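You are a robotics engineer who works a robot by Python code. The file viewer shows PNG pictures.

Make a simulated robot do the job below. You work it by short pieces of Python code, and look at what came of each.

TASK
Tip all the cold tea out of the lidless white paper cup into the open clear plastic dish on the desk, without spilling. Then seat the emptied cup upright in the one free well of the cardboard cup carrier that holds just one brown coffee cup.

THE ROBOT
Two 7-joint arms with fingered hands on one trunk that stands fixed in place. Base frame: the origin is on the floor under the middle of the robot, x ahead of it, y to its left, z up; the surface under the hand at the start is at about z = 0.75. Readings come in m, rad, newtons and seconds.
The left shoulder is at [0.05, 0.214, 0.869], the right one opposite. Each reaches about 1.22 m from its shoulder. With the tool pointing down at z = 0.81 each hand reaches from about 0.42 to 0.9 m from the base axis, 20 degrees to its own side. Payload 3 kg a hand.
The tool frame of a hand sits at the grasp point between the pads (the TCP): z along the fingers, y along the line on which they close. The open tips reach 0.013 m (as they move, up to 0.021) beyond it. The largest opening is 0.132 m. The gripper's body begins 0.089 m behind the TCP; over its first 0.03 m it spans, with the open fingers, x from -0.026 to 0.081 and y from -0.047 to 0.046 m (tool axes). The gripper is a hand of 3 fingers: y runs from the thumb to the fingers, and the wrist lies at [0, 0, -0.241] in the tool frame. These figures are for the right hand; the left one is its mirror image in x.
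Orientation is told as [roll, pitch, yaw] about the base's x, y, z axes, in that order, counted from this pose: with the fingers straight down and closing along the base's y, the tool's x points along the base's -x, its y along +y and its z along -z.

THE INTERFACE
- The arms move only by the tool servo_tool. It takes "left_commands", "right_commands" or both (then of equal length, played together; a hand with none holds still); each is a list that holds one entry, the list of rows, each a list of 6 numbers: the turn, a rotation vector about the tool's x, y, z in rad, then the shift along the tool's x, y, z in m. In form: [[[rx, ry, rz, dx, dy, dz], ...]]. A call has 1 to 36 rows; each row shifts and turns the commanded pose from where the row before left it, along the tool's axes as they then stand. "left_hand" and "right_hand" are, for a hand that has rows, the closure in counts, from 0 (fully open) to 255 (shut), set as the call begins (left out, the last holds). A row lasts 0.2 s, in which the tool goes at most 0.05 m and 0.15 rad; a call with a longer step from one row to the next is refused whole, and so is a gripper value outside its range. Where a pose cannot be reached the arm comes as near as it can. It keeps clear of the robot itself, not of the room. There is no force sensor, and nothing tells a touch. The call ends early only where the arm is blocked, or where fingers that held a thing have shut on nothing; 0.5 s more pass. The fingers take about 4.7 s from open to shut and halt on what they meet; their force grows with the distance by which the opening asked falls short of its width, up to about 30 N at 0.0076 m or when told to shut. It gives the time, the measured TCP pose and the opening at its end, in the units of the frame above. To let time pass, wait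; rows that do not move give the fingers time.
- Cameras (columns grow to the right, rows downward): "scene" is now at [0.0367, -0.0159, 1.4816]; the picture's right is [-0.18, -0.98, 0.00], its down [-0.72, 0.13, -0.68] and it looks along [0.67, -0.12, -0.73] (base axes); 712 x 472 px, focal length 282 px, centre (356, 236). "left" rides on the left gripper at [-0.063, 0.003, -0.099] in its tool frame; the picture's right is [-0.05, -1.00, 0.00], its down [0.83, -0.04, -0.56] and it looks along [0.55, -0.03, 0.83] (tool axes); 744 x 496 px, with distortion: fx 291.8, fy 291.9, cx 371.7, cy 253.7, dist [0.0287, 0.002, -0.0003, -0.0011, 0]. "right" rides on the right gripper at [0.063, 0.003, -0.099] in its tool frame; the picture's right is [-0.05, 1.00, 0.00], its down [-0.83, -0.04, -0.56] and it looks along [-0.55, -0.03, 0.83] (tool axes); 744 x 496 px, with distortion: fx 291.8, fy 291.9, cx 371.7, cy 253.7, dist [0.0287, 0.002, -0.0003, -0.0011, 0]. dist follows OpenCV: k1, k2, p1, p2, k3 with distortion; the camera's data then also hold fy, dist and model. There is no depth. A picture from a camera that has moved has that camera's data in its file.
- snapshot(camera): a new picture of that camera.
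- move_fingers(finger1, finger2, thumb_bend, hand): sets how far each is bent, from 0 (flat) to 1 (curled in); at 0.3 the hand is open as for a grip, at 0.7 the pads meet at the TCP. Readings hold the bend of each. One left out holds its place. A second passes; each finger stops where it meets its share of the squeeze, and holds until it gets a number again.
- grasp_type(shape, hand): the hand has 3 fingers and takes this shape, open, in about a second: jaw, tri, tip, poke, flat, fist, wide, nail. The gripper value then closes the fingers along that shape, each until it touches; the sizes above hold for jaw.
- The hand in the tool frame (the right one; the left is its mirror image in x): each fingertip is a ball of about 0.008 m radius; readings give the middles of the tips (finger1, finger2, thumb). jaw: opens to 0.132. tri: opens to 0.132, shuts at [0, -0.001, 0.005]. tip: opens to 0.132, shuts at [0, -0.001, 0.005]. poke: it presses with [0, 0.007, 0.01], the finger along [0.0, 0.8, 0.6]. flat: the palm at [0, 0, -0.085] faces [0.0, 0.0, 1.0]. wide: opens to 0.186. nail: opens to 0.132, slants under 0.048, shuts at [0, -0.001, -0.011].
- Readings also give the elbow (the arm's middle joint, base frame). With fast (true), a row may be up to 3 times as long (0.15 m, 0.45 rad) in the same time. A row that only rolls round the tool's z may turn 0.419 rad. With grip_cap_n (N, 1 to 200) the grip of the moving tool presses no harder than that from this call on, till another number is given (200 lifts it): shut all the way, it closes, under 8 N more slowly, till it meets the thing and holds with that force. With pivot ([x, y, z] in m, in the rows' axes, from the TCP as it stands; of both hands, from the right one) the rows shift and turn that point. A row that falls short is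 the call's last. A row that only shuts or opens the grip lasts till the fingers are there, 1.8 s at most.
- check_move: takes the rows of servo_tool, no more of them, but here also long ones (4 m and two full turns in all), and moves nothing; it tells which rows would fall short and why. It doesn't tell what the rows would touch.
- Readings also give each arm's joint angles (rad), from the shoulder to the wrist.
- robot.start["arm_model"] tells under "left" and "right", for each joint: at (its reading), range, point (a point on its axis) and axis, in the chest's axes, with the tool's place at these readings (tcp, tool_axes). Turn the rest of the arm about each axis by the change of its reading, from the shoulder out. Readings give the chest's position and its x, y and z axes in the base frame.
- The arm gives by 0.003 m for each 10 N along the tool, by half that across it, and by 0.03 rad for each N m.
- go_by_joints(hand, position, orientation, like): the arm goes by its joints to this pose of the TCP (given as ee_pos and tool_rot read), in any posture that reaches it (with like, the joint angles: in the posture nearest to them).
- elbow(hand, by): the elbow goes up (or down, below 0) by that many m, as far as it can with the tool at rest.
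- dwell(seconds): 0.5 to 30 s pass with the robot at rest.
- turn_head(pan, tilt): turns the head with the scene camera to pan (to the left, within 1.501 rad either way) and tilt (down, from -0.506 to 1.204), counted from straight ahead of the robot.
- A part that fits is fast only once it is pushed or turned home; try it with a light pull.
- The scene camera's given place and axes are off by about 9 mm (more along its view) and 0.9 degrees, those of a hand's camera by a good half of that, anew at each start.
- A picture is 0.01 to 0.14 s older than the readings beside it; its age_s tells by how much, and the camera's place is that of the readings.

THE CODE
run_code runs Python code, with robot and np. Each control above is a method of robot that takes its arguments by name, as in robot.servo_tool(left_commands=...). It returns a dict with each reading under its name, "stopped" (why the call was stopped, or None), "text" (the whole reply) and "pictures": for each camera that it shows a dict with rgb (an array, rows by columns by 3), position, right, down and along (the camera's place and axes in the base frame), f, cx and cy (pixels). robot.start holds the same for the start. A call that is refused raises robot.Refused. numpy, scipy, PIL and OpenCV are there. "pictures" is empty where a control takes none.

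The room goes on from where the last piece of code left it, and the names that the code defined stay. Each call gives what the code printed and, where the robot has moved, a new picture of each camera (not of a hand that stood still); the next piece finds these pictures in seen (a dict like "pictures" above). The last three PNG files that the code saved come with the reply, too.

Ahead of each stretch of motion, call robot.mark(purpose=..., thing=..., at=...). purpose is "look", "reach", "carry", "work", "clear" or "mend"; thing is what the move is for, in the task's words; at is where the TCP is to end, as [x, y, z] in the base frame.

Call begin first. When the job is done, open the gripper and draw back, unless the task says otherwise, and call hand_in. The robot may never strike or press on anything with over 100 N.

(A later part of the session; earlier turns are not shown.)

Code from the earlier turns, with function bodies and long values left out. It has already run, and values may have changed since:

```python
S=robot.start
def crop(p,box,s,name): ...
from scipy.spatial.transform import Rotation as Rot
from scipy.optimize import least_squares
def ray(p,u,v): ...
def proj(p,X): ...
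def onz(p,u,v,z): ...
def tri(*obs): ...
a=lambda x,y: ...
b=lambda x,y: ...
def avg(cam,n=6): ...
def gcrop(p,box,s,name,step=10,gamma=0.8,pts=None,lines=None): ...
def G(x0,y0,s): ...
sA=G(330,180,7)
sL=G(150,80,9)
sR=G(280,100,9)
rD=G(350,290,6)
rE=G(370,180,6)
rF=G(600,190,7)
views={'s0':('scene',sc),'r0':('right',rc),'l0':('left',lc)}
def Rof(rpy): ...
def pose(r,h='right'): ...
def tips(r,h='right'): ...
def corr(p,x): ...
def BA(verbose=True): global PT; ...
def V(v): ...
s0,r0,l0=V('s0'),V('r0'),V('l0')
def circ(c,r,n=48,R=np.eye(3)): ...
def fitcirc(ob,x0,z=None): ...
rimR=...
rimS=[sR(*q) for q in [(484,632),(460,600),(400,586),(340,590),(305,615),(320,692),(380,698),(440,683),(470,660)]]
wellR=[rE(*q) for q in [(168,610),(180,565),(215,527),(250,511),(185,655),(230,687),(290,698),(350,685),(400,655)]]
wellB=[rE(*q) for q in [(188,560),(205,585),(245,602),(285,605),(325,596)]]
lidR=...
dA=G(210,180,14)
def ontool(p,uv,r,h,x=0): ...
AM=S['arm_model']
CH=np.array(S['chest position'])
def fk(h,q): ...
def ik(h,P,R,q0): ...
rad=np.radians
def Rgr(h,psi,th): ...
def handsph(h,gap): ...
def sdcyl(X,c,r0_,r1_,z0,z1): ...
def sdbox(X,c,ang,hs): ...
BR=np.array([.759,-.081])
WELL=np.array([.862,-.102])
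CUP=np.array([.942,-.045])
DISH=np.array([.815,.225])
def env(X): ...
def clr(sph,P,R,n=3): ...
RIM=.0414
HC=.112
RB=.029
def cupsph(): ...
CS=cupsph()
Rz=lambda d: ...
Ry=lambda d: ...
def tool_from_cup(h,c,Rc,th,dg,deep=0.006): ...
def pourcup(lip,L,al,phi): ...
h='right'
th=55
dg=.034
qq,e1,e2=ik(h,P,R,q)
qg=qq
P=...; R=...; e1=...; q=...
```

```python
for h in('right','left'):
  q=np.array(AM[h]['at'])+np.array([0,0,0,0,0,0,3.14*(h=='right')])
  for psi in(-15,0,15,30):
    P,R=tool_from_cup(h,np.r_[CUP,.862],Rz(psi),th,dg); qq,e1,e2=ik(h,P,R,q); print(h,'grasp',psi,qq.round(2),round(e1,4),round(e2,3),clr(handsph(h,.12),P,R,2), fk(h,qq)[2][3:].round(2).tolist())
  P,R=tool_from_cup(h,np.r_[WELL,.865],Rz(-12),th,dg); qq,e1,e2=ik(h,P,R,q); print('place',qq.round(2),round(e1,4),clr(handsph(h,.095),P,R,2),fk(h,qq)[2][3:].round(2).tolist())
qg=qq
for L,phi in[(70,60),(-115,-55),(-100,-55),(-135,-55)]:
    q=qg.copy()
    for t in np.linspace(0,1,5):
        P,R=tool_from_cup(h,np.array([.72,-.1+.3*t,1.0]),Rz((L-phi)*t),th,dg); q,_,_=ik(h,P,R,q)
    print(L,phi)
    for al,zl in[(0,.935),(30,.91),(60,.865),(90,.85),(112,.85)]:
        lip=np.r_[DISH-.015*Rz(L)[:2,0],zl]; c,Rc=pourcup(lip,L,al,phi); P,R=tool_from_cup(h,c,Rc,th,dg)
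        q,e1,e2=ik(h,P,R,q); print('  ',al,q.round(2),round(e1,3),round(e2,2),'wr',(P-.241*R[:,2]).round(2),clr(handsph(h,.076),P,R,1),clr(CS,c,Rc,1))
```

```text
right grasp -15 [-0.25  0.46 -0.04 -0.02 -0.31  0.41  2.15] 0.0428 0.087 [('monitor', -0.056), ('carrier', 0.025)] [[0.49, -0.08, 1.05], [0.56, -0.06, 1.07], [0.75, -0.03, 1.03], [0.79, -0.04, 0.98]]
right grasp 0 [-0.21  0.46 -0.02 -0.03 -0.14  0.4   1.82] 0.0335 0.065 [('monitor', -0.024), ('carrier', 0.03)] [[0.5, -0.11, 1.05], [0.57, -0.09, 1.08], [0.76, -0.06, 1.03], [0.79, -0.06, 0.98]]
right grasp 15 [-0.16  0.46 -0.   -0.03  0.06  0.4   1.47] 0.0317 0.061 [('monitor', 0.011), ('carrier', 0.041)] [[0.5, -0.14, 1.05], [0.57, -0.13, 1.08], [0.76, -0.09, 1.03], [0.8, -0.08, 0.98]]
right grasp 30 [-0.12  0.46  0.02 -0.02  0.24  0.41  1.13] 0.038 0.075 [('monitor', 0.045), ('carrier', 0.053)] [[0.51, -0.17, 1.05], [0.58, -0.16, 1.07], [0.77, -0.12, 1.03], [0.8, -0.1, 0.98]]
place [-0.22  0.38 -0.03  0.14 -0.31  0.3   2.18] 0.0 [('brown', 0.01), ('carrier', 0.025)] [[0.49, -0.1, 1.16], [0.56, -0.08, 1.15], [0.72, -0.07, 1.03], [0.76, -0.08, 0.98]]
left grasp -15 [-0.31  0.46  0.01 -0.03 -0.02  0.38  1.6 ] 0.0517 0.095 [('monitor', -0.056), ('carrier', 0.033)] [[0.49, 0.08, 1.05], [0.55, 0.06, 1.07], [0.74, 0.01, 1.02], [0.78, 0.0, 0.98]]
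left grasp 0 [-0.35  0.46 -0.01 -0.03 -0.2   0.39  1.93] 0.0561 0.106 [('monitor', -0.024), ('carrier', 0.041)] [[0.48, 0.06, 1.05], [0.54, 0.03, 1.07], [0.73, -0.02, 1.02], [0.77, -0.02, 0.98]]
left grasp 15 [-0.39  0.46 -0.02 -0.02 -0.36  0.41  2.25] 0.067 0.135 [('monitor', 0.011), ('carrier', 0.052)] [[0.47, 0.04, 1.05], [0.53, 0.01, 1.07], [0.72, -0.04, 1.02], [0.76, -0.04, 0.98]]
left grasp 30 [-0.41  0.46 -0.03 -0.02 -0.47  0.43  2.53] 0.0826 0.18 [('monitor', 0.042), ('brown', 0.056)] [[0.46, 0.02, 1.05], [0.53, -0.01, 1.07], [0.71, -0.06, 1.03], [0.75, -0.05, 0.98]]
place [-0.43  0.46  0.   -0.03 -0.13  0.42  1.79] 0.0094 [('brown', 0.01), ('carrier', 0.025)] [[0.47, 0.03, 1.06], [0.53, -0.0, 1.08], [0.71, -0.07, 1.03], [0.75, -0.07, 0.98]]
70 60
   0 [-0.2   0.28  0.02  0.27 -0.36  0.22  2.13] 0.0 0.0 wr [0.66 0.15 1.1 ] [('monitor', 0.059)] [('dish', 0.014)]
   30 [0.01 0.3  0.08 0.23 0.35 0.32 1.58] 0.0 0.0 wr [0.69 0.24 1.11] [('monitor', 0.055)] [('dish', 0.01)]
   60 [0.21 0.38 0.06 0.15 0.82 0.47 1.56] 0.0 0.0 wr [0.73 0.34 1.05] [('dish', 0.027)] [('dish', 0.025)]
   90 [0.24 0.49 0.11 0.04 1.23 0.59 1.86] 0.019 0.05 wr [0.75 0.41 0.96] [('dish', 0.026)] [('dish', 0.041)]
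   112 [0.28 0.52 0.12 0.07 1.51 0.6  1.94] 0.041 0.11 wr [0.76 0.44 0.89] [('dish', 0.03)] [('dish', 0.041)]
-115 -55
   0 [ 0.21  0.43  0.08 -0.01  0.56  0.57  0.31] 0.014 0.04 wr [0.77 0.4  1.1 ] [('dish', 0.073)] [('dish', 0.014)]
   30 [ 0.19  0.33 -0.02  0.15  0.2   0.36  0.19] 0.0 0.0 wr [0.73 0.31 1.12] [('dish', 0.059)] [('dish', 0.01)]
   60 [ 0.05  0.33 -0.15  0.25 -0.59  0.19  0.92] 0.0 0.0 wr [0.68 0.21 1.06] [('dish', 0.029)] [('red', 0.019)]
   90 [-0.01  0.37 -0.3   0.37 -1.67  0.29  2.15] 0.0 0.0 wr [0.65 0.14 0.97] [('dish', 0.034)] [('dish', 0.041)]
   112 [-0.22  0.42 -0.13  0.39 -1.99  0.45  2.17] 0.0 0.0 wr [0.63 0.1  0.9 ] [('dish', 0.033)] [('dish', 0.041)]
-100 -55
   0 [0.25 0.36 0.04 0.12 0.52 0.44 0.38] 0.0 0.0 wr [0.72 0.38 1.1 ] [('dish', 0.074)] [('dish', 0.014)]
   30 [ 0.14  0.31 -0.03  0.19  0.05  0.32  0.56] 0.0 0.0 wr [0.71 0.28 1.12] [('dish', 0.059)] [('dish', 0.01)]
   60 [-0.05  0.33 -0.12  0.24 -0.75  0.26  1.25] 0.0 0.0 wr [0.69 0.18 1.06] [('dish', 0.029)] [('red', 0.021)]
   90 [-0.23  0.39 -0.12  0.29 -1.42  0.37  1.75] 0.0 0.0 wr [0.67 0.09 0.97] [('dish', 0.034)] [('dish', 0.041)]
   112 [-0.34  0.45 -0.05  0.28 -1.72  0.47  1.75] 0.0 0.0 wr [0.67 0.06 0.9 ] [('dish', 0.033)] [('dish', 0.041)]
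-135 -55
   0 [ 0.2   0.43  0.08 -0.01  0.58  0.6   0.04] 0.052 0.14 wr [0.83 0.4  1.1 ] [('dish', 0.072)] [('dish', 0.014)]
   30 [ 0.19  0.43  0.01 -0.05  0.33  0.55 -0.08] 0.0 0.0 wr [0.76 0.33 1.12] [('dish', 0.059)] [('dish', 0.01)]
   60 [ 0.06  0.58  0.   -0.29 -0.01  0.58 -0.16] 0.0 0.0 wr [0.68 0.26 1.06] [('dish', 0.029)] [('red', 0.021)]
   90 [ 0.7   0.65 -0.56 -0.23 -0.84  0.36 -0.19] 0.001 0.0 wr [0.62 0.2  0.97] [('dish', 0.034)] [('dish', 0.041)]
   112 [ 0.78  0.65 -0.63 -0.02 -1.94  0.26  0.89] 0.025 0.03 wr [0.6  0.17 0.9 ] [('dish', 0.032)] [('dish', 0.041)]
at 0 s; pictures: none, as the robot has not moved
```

```python
SL=.07575
def _r(ax,a):
    c,s=np.cos(a),np.sin(a)
    return np.array([[1,0,0],[0,c,-s],[0,s,c]]) if ax==0 else np.array([[c,0,s],[0,1,0],[-s,0,c]]) if ax==1 else np.array([[c,-s,0],[s,c,0],[0,0,1]])
def fk0(h,q):
    m=1 if h=='left' else -1
    p=np.array([.05,.21375*m,-.085])+CH; R=_r(2,m*q[0]); pts=[p.copy()]; p=p+R[:,2]*.085
    for ax,a,n in((1,q[1],3),(0,-m*q[2],2),(1,q[3],4)):
        for i in range(n): pts.append(p); R=R@_r(ax,a); p=p+R[:,2]*SL
    pts.append(p); R=R@_r(2,-m*q[4]); p=p+R[:,2]*.0655
    for i in range(3):
        pts.append(p); R=R@_r(1,q[5]); p=p+R[:,2]*(SL if i<2 else .2413)
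    R=R@_r(2,-m*q[6]); return p,R,np.array(pts)
RT={}
for h in('left','right'):
    p,R,pts=fk0(h,AM[h]['at']); RT[h]=R.T@np.array(AM[h]['tool_axes']).T; print(p-CH-AM[h]['tcp'],RT[h].round(3).tolist(),pts[9]-CH); RT[h]=RT[h].round()
def fk(h,q):
    p,R,pts=fk0(h,q); return p,R@RT[h],pts
def armclr(h,q):
    pts=fk(h,q)[2][6:]; e={k:round(float(v.min()-.058),3) for k,v in env(pts).items()}; return min(e.items(),key=lambda t:t[1])
_hs=handsph
def handsph(h,gap): return _hs(h,gap)[:-2]
for h in('right','left'):
  q=np.array(AM[h]['at'])+np.array([0,0,0,0,0,0,3.14*(h=='right')])
  for psi in(0,15,30,40):
    P,R=tool_from_cup(h,np.r_[CUP,.862],Rz(psi),th,dg); qq,e1,e2=ik(h,P,R,q); print(h,'grasp',psi,qq.round(2),round(e1,4),round(e2,3),clr(handsph(h,.12),P,R,1), armclr(h,qq))
  P,R=tool_from_cup(h,np.r_[WELL,.865],Rz(-12 if h=='left' else -3),th,dg); qq,e1,e2=ik(h,P,R,q); print('place',qq.round(2),round(e1,4),clr(handsph(h,.095),P,R,2),armclr(h,qq))
  qg=qq
  for L,phi in[(70,60),(80,50),(-100,-55)]:
    q=qg.copy()
    for t in np.linspace(0,1,5):
        P,R=tool_from_cup(h,np.array([.72,-.1+.3*t,1.0]),Rz((L-phi)*t),th,dg); q,_,_=ik(h,P,R,q)
    print(L,phi)
    for al,zl in[(0,.935),(60,.865),(90,.85),(112,.85)]:
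        lip=np.r_[DISH-.015*Rz(L)[:2,0],zl]; c,Rc=pourcup(lip,L,al,phi); P,R=tool_from_cup(h,c,Rc,th,dg)
        q,e1,e2=ik(h,P,R,q); print('  ',al,q.round(2),round(e1,3),round(e2,2),armclr(h,q))
```

```text
[-0.0001 -0.      0.    ] [[0.0, -1.0, -0.0], [1.0, 0.0, -0.0], [0.0, -0.0, 1.0]] [0.3445 0.2296 0.4832]
[-0.0001 -0.     -0.    ] [[0.0, -1.0, 0.0], [1.0, 0.0, -0.0], [0.0, 0.0, 1.0]] [ 0.3619 -0.1862  0.4722]
right grasp 0 [-0.2   0.39 -0.03  0.18 -0.21  0.22  1.96] 0.0 0.0 [('monitor', -0.024)] ('monitor', -0.022)
right grasp 15 [-0.14  0.39 -0.02  0.19  0.11  0.2   1.43] 0.0 0.0 [('monitor', 0.011)] ('monitor', 0.014)
right grasp 30 [-0.08  0.4  -0.01  0.17  0.37  0.24  0.95] 0.0 0.0 [('monitor', 0.045)] ('monitor', 0.05)
right grasp 40 [-0.04  0.42 -0.01  0.13  0.46  0.29  0.73] 0.0 0.0 [('monitor', 0.044)] ('monitor', 0.072)
place [-0.09  0.3  -0.09  0.32 -0.21  0.12  2.07] 0.0001 [('brown', 0.013), ('carrier', 0.025)] ('monitor', 0.062)
70 60
   0 [-0.57  0.3   0.    0.27 -0.39  0.2   2.22] 0.0 0.0 ('monitor', 0.134)
   60 [-0.73  0.54 -0.05 -0.08 -0.88  0.65  1.59] 0.041 0.13 ('dish', 0.204)
   90 [-0.81  0.58 -0.06 -0.06 -1.25  0.67  1.3 ] 0.086 0.28 ('desk', 0.167)
   112 [-0.84  0.61 -0.06 -0.05 -1.56  0.67  1.03] 0.107 0.34 ('desk', 0.106)
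80 50
   0 [-0.49  0.3   0.03  0.28  0.02  0.18  1.46] 0.0 0.0 ('monitor', 0.081)
   60 [-0.7   0.53 -0.04 -0.08 -0.79  0.62  1.32] 0.026 0.08 ('monitor', 0.205)
   90 [-0.8   0.57 -0.05 -0.06 -1.19  0.64  1.1 ] 0.068 0.22 ('dish', 0.175)
   112 [-0.84  0.61 -0.06 -0.05 -1.5   0.65  0.9 ] 0.09 0.29 ('desk', 0.12)
-100 -55
   0 [-0.75  0.52 -0.03 -0.08 -0.63  0.57  2.97] 0.051 0.16 ('monitor', 0.25)
   60 [-0.67  0.35  0.1   0.23  0.2   0.12  2.92] 0.0 0.0 ('monitor', 0.13)
   90 [-0.7   0.34  0.27  0.33  2.04  0.18  1.03] 0.0 0.0 ('monitor', 0.084)
   112 [-0.47  0.38  0.13  0.37  2.39  0.38  0.96] 0.0 0.0 ('mouse', 0.056)
left grasp 0 [-0.35  0.43 -0.    0.13 -0.28  0.26  2.06] 0.0001 0.0 [('monitor', -0.024)] ('monitor', -0.022)
left grasp 15 [-0.41  0.46 -0.    0.06 -0.43  0.35  2.38] 0.0001 0.0 [('monitor', 0.011)] ('monitor', 0.014)
left grasp 30 [-0.43  0.55 -0.02 -0.08 -0.51  0.48  2.53] 0.0063 0.019 [('monitor', 0.042)] ('monitor', 0.044)
left grasp 40 [-0.44  0.55 -0.03 -0.08 -0.56  0.5   2.7 ] 0.0198 0.062 [('monitor', 0.043)] ('monitor', 0.053)
place [-0.39  0.35 -0.02  0.25 -0.22  0.17  1.95] 0.0 [('brown', 0.01), ('carrier', 0.025)] ('monitor', 0.044)
70 60
   0 [-0.13  0.22  0.01  0.4  -0.55  0.12  2.34] 0.0 0.0 ('monitor', 0.134)
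   60 [0.12 0.32 0.14 0.28 0.78 0.39 1.32] 0.0 0.0 ('dish', 0.192)
   90 [0.33 0.43 0.06 0.2  1.16 0.54 1.46] 0.0 0.0 ('red', 0.118)
   112 [0.42 0.51 0.03 0.14 1.45 0.62 1.67] 0.0 0.0 ('red', 0.051)
80 50
   0 [-0.22  0.25 -0.01  0.35 -0.7   0.21  2.82] 0.0 0.0 ('monitor', 0.081)
   60 [0.02 0.3  0.17 0.29 0.65 0.32 1.67] 0.0 0.0 ('monitor', 0.198)
   90 [0.27 0.39 0.09 0.25 1.12 0.48 1.6 ] 0.0 0.0 ('dish', 0.143)
   112 [0.4  0.46 0.04 0.21 1.41 0.57 1.7 ] 0.0 0.0 ('red', 0.078)
-100 -55
   0 [0.21 0.3  0.07 0.26 0.56 0.32 0.17] 0.0 0.0 ('monitor', 0.245)
   60 [ 0.17  0.26 -0.29  0.36 -0.61  0.16  1.37] 0.0 0.0 ('monitor', 0.13)
   90 [-0.12  0.32 -0.2   0.38 -1.41  0.32  1.93] 0.0 0.0 ('monitor', 0.085)
   112 [-0.3   0.38 -0.1   0.38 -1.7   0.47  1.95] 0.0 0.0 ('mouse', 0.056)
at 0 s; pictures: none, as the robot has not moved
```

```python
def rows_of(poses,start):
    p,R=start; out=[]
    for P,Rn in poses:
        out.append([float(v) for v in np.r_[Rot.from_matrix(R.T@Rn).as_rotvec(),R.T@(P-p)]]); p,R=P,Rn
    return out
for th_ in(48,52,55):
  for psi in(16,20,24,28):
    P,R=tool_from_cup('left',np.r_[CUP,.862],Rz(psi),th_,dg); qq,e1,e2=ik('left',P,R,np.array([-.41,.46,0,.06,-.43,.35,2.38])); print(th_,psi,qq.round(2),round(e1,4),clr(handsph('left',.11),P,R,1), armclr('left',qq))
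def plan(h,psi,L,phi,psip,h0):
    T=lambda c,ps:tool_from_cup(h,np.array(c),Rz(ps),th,dg)
    W=[T([.72,-.1,1.07],0),T([.82,-.11,1.02],15),T([*CUP,.862],psi),T([.92,-.06,.98],psi),T([.80,-.11,1.04],psi),T([.70,-.05,1.04],10),T([.70,.12,1.0],h0)]
    for al,zl,LL in[(20,.93,h0+phi+(L-h0-phi)*.4),(40,.89,h0+phi+(L-h0-phi)*.8),(60,.865,L),(75,.855,L),(90,.85,L),(100,.85,L),(112,.85,L),(120,.86,L)]:
        W.append(tool_from_cup(h,*pourcup(np.r_[DISH-.015*Rz(L)[:2,0],zl],LL,al,phi),th,dg))
    return W
pr=(np.array([.56,-.44,1.12]),Rof([0,0,.5])); pl=(np.array([.52,.48,1.12]),Rof([0,0,0]))
for L,phi,h0 in[(75,55,15),(-108,-55,-10)]:
    W=plan('left',22,L,phi,-12,h0)
    print('left',L,robot.check_move(left_commands=[rows_of(W,pose(S,'left'))],right_commands=[rows_of([pr]*len(W),pose(S))])['text'])
W=[(np.array([.65,-.15,1.07]),Rof([0,0,-1.6]))]+plan('right',30,-108,-55,0,0)
print(ik('right',*W[0],np.array(AM['right']['at'])))
print('right',robot.check_move(right_commands=[rows_of(W,pose(S))],left_commands=[rows_of([pl]*len(W),pose(S,'left'))])['text'])
```

```text
48 16 [-0.43  0.44 -0.    0.13 -0.64  0.28  2.61] 0.0001 [('monitor', 0.021)] ('monitor', 0.026)
48 20 [-0.45  0.45 -0.    0.1  -0.65  0.31  2.65] 0.0 [('monitor', 0.03)] ('monitor', 0.036)
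48 24 [-0.47  0.47  0.    0.07 -0.65  0.34  2.68] 0.0 [('monitor', 0.04)] ('monitor', 0.046)
48 28 [-0.49  0.5   0.    0.03 -0.65  0.39  2.69] 0.0 [('brown', 0.042)] ('monitor', 0.056)
52 16 [-0.42  0.45  0.    0.09 -0.51  0.32  2.48] 0.0 [('monitor', 0.016)] ('monitor', 0.02)
52 20 [-0.44  0.47  0.    0.06 -0.53  0.35  2.53] 0.0 [('monitor', 0.025)] ('monitor', 0.03)
52 24 [-0.45  0.49  0.    0.03 -0.54  0.39  2.56] 0.0 [('monitor', 0.035)] ('monitor', 0.04)
52 28 [-0.46  0.53 -0.01 -0.04 -0.55  0.44  2.56] 0.0003 [('monitor', 0.043)] ('monitor', 0.049)
55 16 [-0.41  0.47 -0.    0.06 -0.43  0.35  2.39] 0.0 [('monitor', 0.013)] ('monitor', 0.017)
55 20 [-0.43  0.49 -0.    0.02 -0.45  0.39  2.44] 0.0 [('monitor', 0.023)] ('monitor', 0.026)
55 24 [-0.43  0.52 -0.01 -0.03 -0.47  0.44  2.46] 0.0002 [('monitor', 0.032)] ('monitor', 0.036)
55 28 [-0.43  0.55 -0.02 -0.08 -0.49  0.48  2.5 ] 0.0037 [('monitor', 0.041)] ('monitor', 0.042)
left 75 every row is in reach
left fingertips at the last pose, as now bent (base frame): [[0.768, 0.187, 0.852], [0.751, 0.185, 0.869], [0.858, 0.224, 0.966]]
right fingertips at the last pose, as now bent (base frame): [[0.515, -0.381, 1.115], [0.536, -0.37, 1.115], [0.597, -0.506, 1.116]]
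left -108 every row is in reach
left fingertips at the last pose, as now bent (base frame): [[0.859, 0.2, 0.957], [0.846, 0.211, 0.974], [0.789, 0.29, 0.86]]
right fingertips at the last pose, as now bent (base frame): [[0.515, -0.381, 1.115], [0.536, -0.37, 1.115], [0.597, -0.506, 1.116]]
(array([-0.0393,  0.1888, -0.0447,  0.2351,  0.0757,  0.5442,  0.1211]), np.float64(3.4922480744126625e-05), np.float64(0.0002058680325397269))
right every row is in reach
left fingertips at the last pose, as now bent (base frame): [[0.532, 0.555, 1.115], [0.508, 0.555, 1.115], [0.52, 0.406, 1.116]]
right fingertips at the last pose, as now bent (base frame): [[0.797, 0.283, 0.852], [0.784, 0.294, 0.869], [0.852, 0.204, 0.966]]
at 0 s; pictures: scene
```

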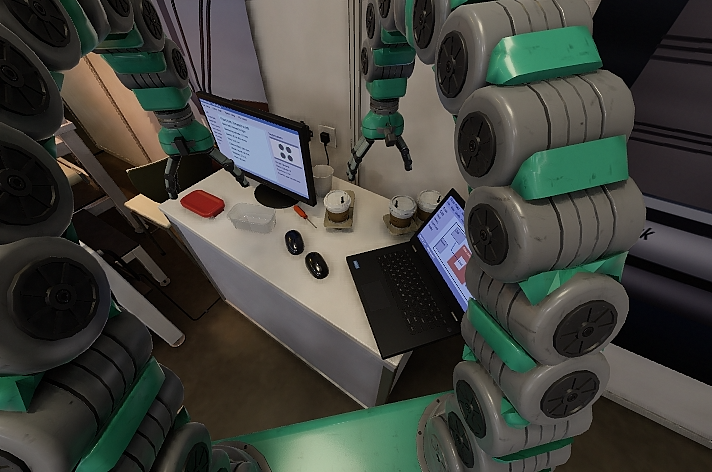

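```python
def handsph(h,gap):
    m=1 if h=='right' else -1; L=[]
    yt=gap/2+.008; zt=0.013-0.009*((yt-.036)/.038)**2; k=(.074-yt)
    ch=np.array([[.031,-.09],[.054-.42*k,-.049+.4*(zt-.004)],[.068-.78*k,-.017+.8*(zt-.004)],[yt,zt]])
    for x,sg in((.012,1),(-.012,1),(0,-1)):
        for i in range(3):
            for t in np.linspace(0,1,6):
                p=ch[i]*(1-t)+ch[i+1]*t; r=[.012,.013,.011,.0085]; L.append([x,sg*p[0],p[1],r[i]*(1-t)+r[i+1]*t])
    for y in np.linspace(-.033,.033,7):
        for x in(-.014,.014):
            for z in(-.099,-.12): L.append([x,y,z,.015])
    L+= [[m*.066,0,-.105,.018],[m*.045,0,-.11,.014]]
    for z in(-.15,-.17,-.19): L.append([0,0,z,.033])
    L.append([0,0,-.23,.06]); return np.array(L)
H='left'
for th_,dg_ in((52,.034),(55,.034),(55,.038),(58,.038)):
    print(th_,dg_,[(psi,clr(handsph(H,.1),*tool_from_cup(H,np.r_[WELL,.865],Rz(psi),th_,dg_,-.003),1)[0]) for psi in(-22,-17,-12,-6)])
from scipy.interpolate import CubicSpline
from scipy.spatial.transform import RotationSpline
def path(W,v=.035,w=.10,n=None,ease=.25):
    P=np.array([p for p,_ in W]); Rr=Rot.from_matrix([R for _,R in W])
    d=np.maximum(np.linalg.norm(np.diff(P,axis=0),axis=1)/v,(Rr[:-1].inv()*Rr[1:]).magnitude()/w); s=np.r_[0,np.cumsum(np.maximum(d,1e-3))]
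    cs=CubicSpline(s,P,bc_type='natural'); rs=RotationSpline(s,Rr) if len(W)>2 else __import__('scipy.spatial.transform',fromlist=['Slerp']).Slerp(s,Rr)
    if n is None: n=max(2,int(np.ceil(s[-1]/(1-ease))))
    t=(np.arange(n)+.5)/n; vel=np.minimum(1,np.minimum(t,1-t)/ease); u=np.minimum(np.cumsum(vel)/vel.sum(),1)*s[-1]
    return [(cs(x),rs(x).as_matrix()) for x in u]
CMD={h:pose(S,h) for h in('left','right')}; LAST=S
def audit(h,poses,gap,cupT=None,every=1):
    q=np.array(LAST[h+'_joint angles']); hs=handsph(h,gap)
    for i,(P,R) in enumerate(poses):
        q,e1,e2=ik(h,P,R,q)
        if i%every==0 or i==len(poses)-1: print(i,P.round(3),q.round(2),round(e1,3),clr(hs,P,R,1)[0],armclr(h,q),'' if cupT is None else clr(CS,P+R@cupT[0],R@cupT[1],1)[0])
def go(left=None,right=None,**kw):
    global LAST
    a={}
    if left: a['left_commands']=[rows_of(left,CMD['left'])]
    if right: a['right_commands']=[rows_of(right,CMD['right'])]
    r=robot.servo_tool(**a,**kw); LAST=r
    for h,ps in(('left',left),('right',right)):
        if ps:
            CMD[h]=ps[-1]; P,R=pose(r,h)
            print(h,'t',r['time_s'],'stopped',r['stopped'],'pos',P,'err',P-ps[-1][0],np.degrees(Rot.from_matrix(R@ps[-1][1].T).as_rotvec()).round(2),'gap',r[h+'_finger_gap'],'q',r[h+'_joint angles'])
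    return r
th=54; dg=.035; deep=-.003
A1=(np.array([.63,.06,1.07]),Rgr(H,4,58))
pL=path([CMD['left'],A1],n=12)
pR=path([CMD['right'],(np.array([.61,-.385,1.085]),Rof([0,0,rad(45)]))],n=12)
audit('left',pL,.132,every=3); audit('right',pR,.132,every=3)
print(robot.check_move(left_commands=[rows_of(pL,CMD['left'])],right_commands=[rows_of(pR,CMD['right'])])['text'])
```

```text
52 0.034 [(-22, ('brown', 0.002)), (-17, ('brown', 0.002)), (-12, ('brown', 0.002)), (-6, ('brown', 0.001))]
55 0.034 [(-22, ('brown', 0.006)), (-17, ('brown', 0.006)), (-12, ('brown', 0.006)), (-6, ('brown', 0.006))]
55 0.038 [(-22, ('brown', 0.002)), (-17, ('brown', 0.002)), (-12, ('brown', 0.002)), (-6, ('brown', 0.002))]
58 0.038 [(-22, ('brown', 0.005)), (-17, ('brown', 0.005)), (-12, ('brown', 0.005)), (-6, ('brown', 0.005))]
0 [0.591 0.219 1.094] [-0.03  0.12  0.03  0.3  -0.06  0.52  1.61] 0.0 ('monitor', 0.229) ('monitor', 0.305) 
3 [0.601 0.177 1.087] [-0.07  0.1  -0.    0.35 -0.01  0.44  1.69] 0.0 ('monitor', 0.198) ('monitor', 0.291) 
6 [0.614 0.123 1.079] [-0.19  0.07 -0.02  0.4  -0.07  0.33  1.85] 0.0 ('monitor', 0.164) ('monitor', 0.278) 
9 [0.627 0.072 1.072] [-0.32  0.06 -0.03  0.44 -0.21  0.24  2.11] 0.0 ('monitor', 0.145) ('monitor', 0.272) 
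11 [0.63 0.06 1.07] [-0.36  0.06 -0.02  0.45 -0.31  0.23  2.21] 0.0 ('monitor', 0.143) ('monitor', 0.271) 
0 [ 0.605 -0.178  1.078] [-0.04  0.14 -0.02  0.29  0.03  0.52 -1.56] 0.0 ('cups2', 0.172) ('wall', 0.244) 
3 [ 0.607 -0.233  1.08 ] [ 0.02  0.14  0.01  0.29 -0.02  0.52 -1.84] 0.0 ('cups2', 0.171) ('wall', 0.204) 
6 [ 0.608 -0.303  1.082] [ 0.14  0.15  0.01  0.28 -0.02  0.53 -2.21] 0.0 ('wall', 0.132) ('wall', 0.153) 
9 [ 0.61  -0.369  1.084] [ 0.25  0.17  0.01  0.25 -0.02  0.54 -2.57] 0.0 ('wall', 0.081) ('wall', 0.105) 
11 [ 0.61  -0.385  1.085] [ 0.29  0.17  0.    0.25 -0.01  0.55 -2.65] 0.0 ('wall', 0.07) ('wall', 0.094) 
every row is in reach
left fingertips at the last pose, as now bent (base frame): [[0.638, 0.136, 1.072], [0.617, 0.134, 1.06], [0.637, -0.014, 1.067]]
right fingertips at the last pose, as now bent (base frame): [[0.55, -0.341, 1.079], [0.567, -0.324, 1.08], [0.664, -0.438, 1.08]]
at 0 s; pictures: scene
```

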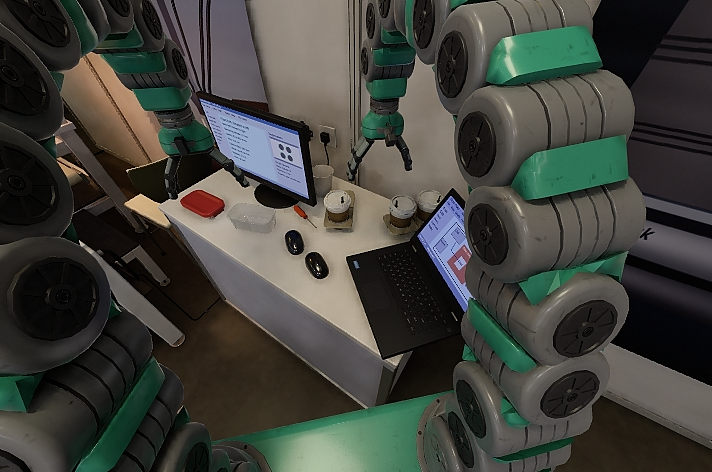

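```python
deep=.004
robot.mark(purpose='reach',thing='lidless white paper cup',at=[.94,-.046,.83])
r=go(pL,pR)
l1=avg('left',4); r1=avg('right',4); s1=avg('scene',4); S1=r
views.update(l1=('left',l1),r1=('right',r1),s1=('scene',s1))
def model_lines():
    return [circ([*CUP,.862],RIM),circ([*CUP,.75],RB),circ([*WELL,.786],.0364),circ([*BR,.88],.0385)]
gcrop(V('l1'),(100,0,644,260),3,'a.png',20,lines=model_lines(),pts=list(PT.values()))
gcrop(V('r1'),(240,200,560,460),4,'b.png',20,lines=model_lines(),pts=list(PT.values()))
```

```text
left t 2.9 stopped None pos [0.6298 0.0599 1.0706] err [-0.0002 -0.0001  0.0006] [-0.13 -0.21 -0.2 ] gap 0.1319 q [-0.253, 0.054, -0.143, 0.449, 0.087, 0.22, 1.96]
right t 2.9 stopped None pos [ 0.6104 -0.3845  1.0856] err [0.0004 0.0005 0.0006] [ 0.08 -0.   -0.02] gap 0.1315 q [0.07, 0.168, 0.147, 0.239, -0.257, 0.553, -2.594]
at 3 s; pictures: scene, right, left, a.png, b.png
```

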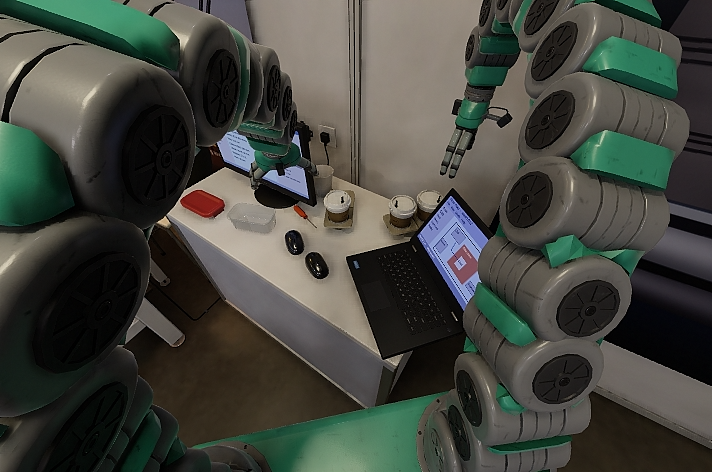

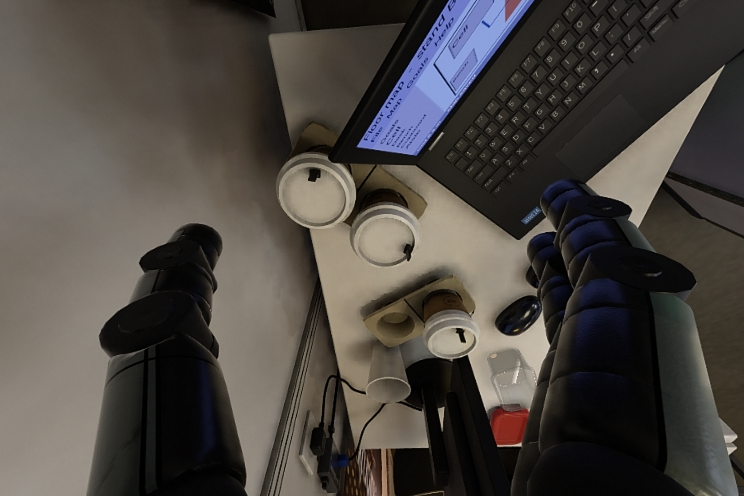

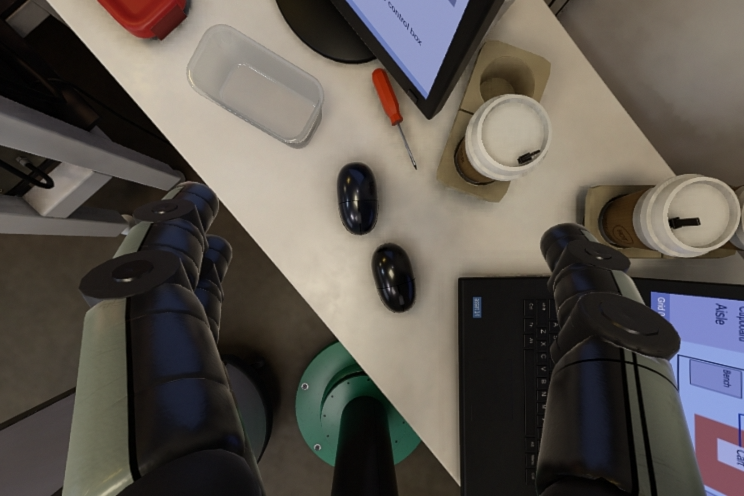

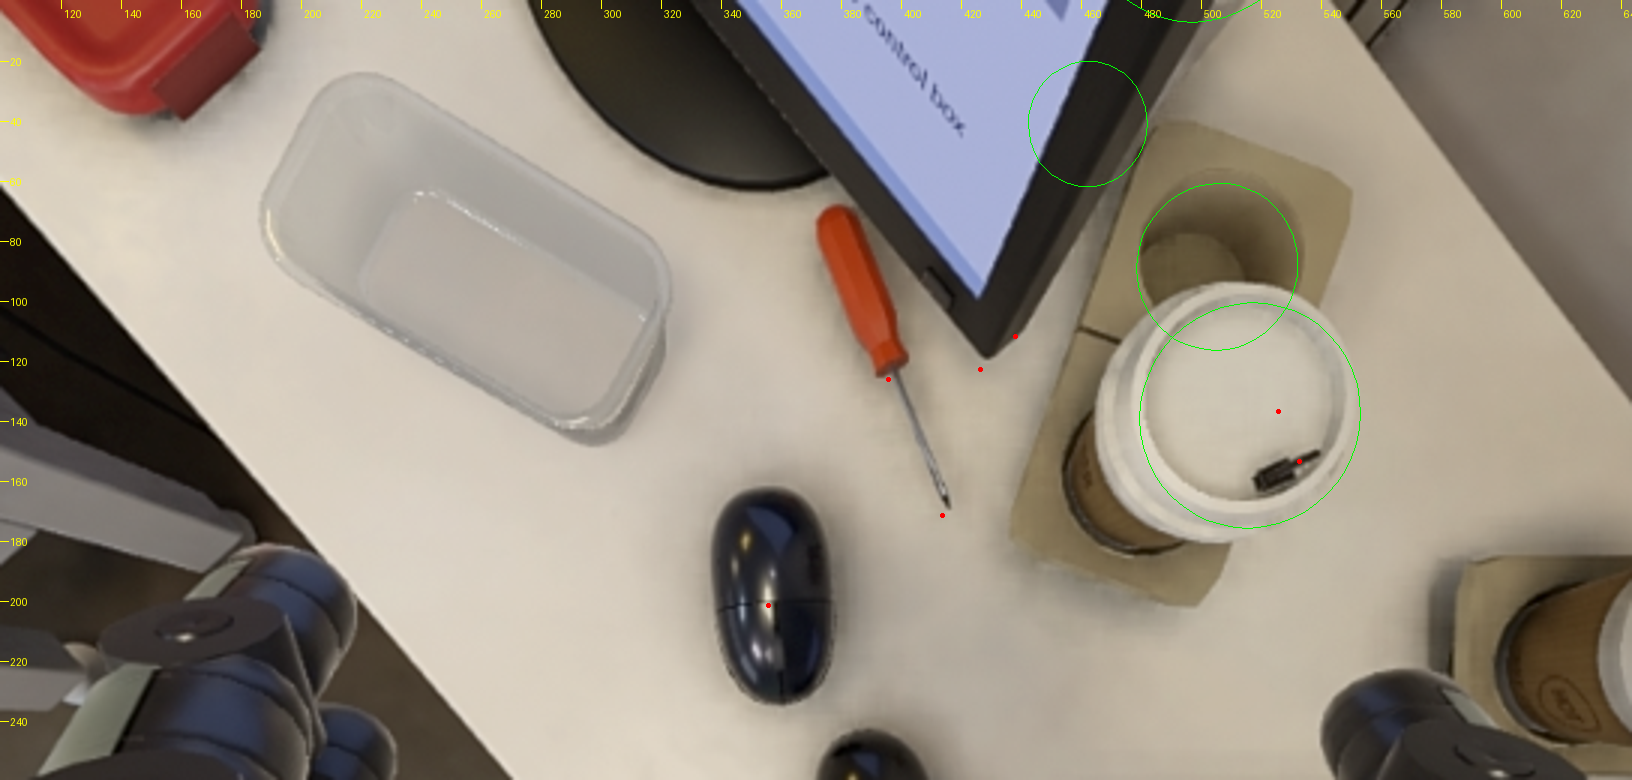

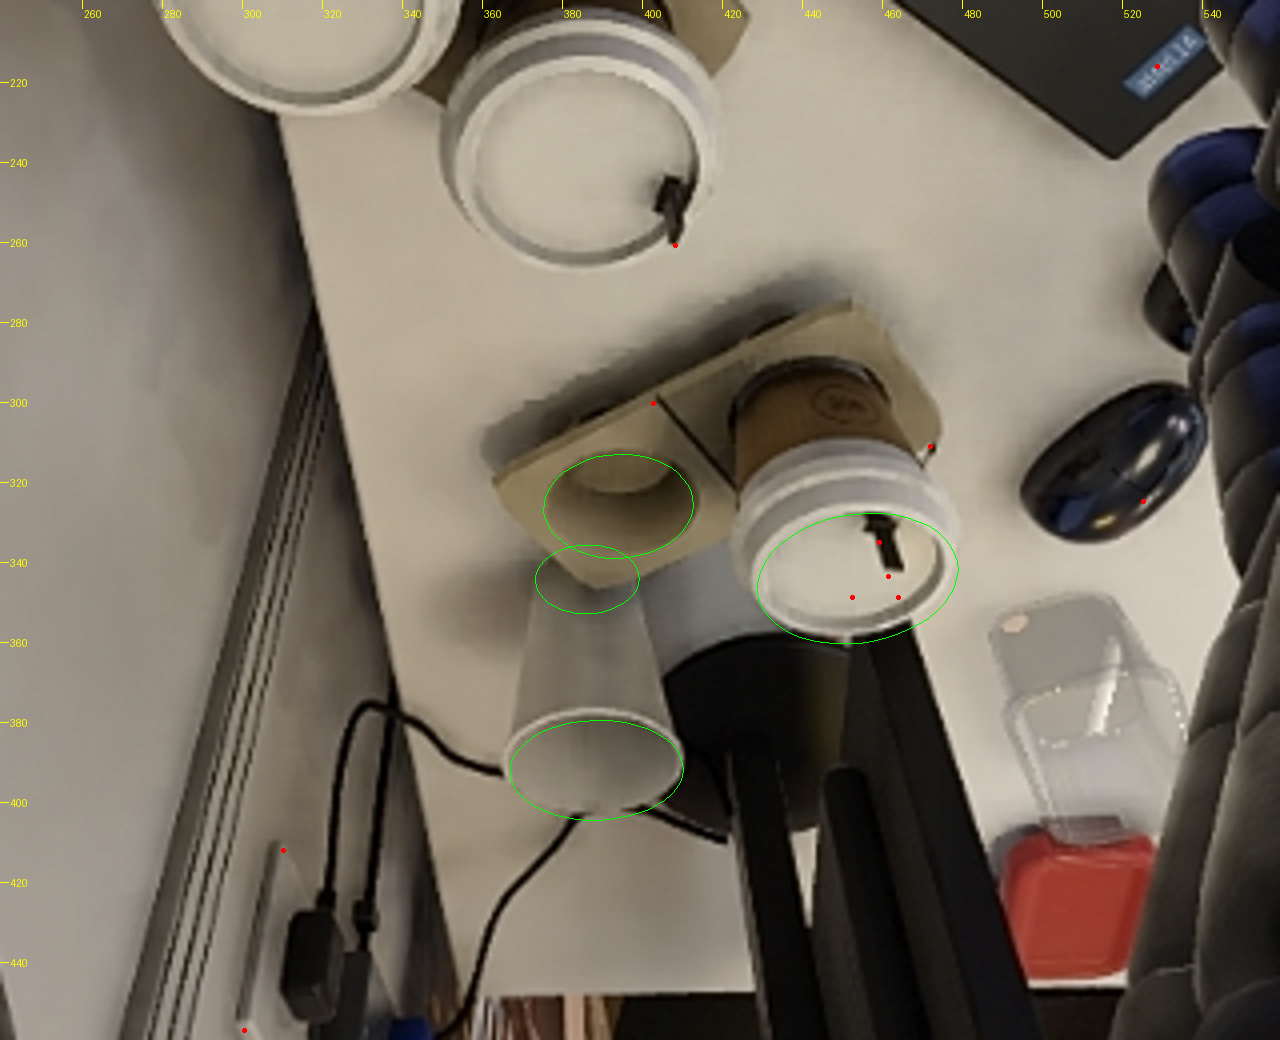

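```python
gcrop(V('l1'),(360,160,744,400),4,'a.png',20)
gcrop(V('r1'),(290,0,680,240),4,'b.png',20)
gcrop(V('r1'),(280,330,550,496),6,'c.png',20,gamma=.6)
```

```text
at 3 s; pictures: a.png, b.png, c.png
```

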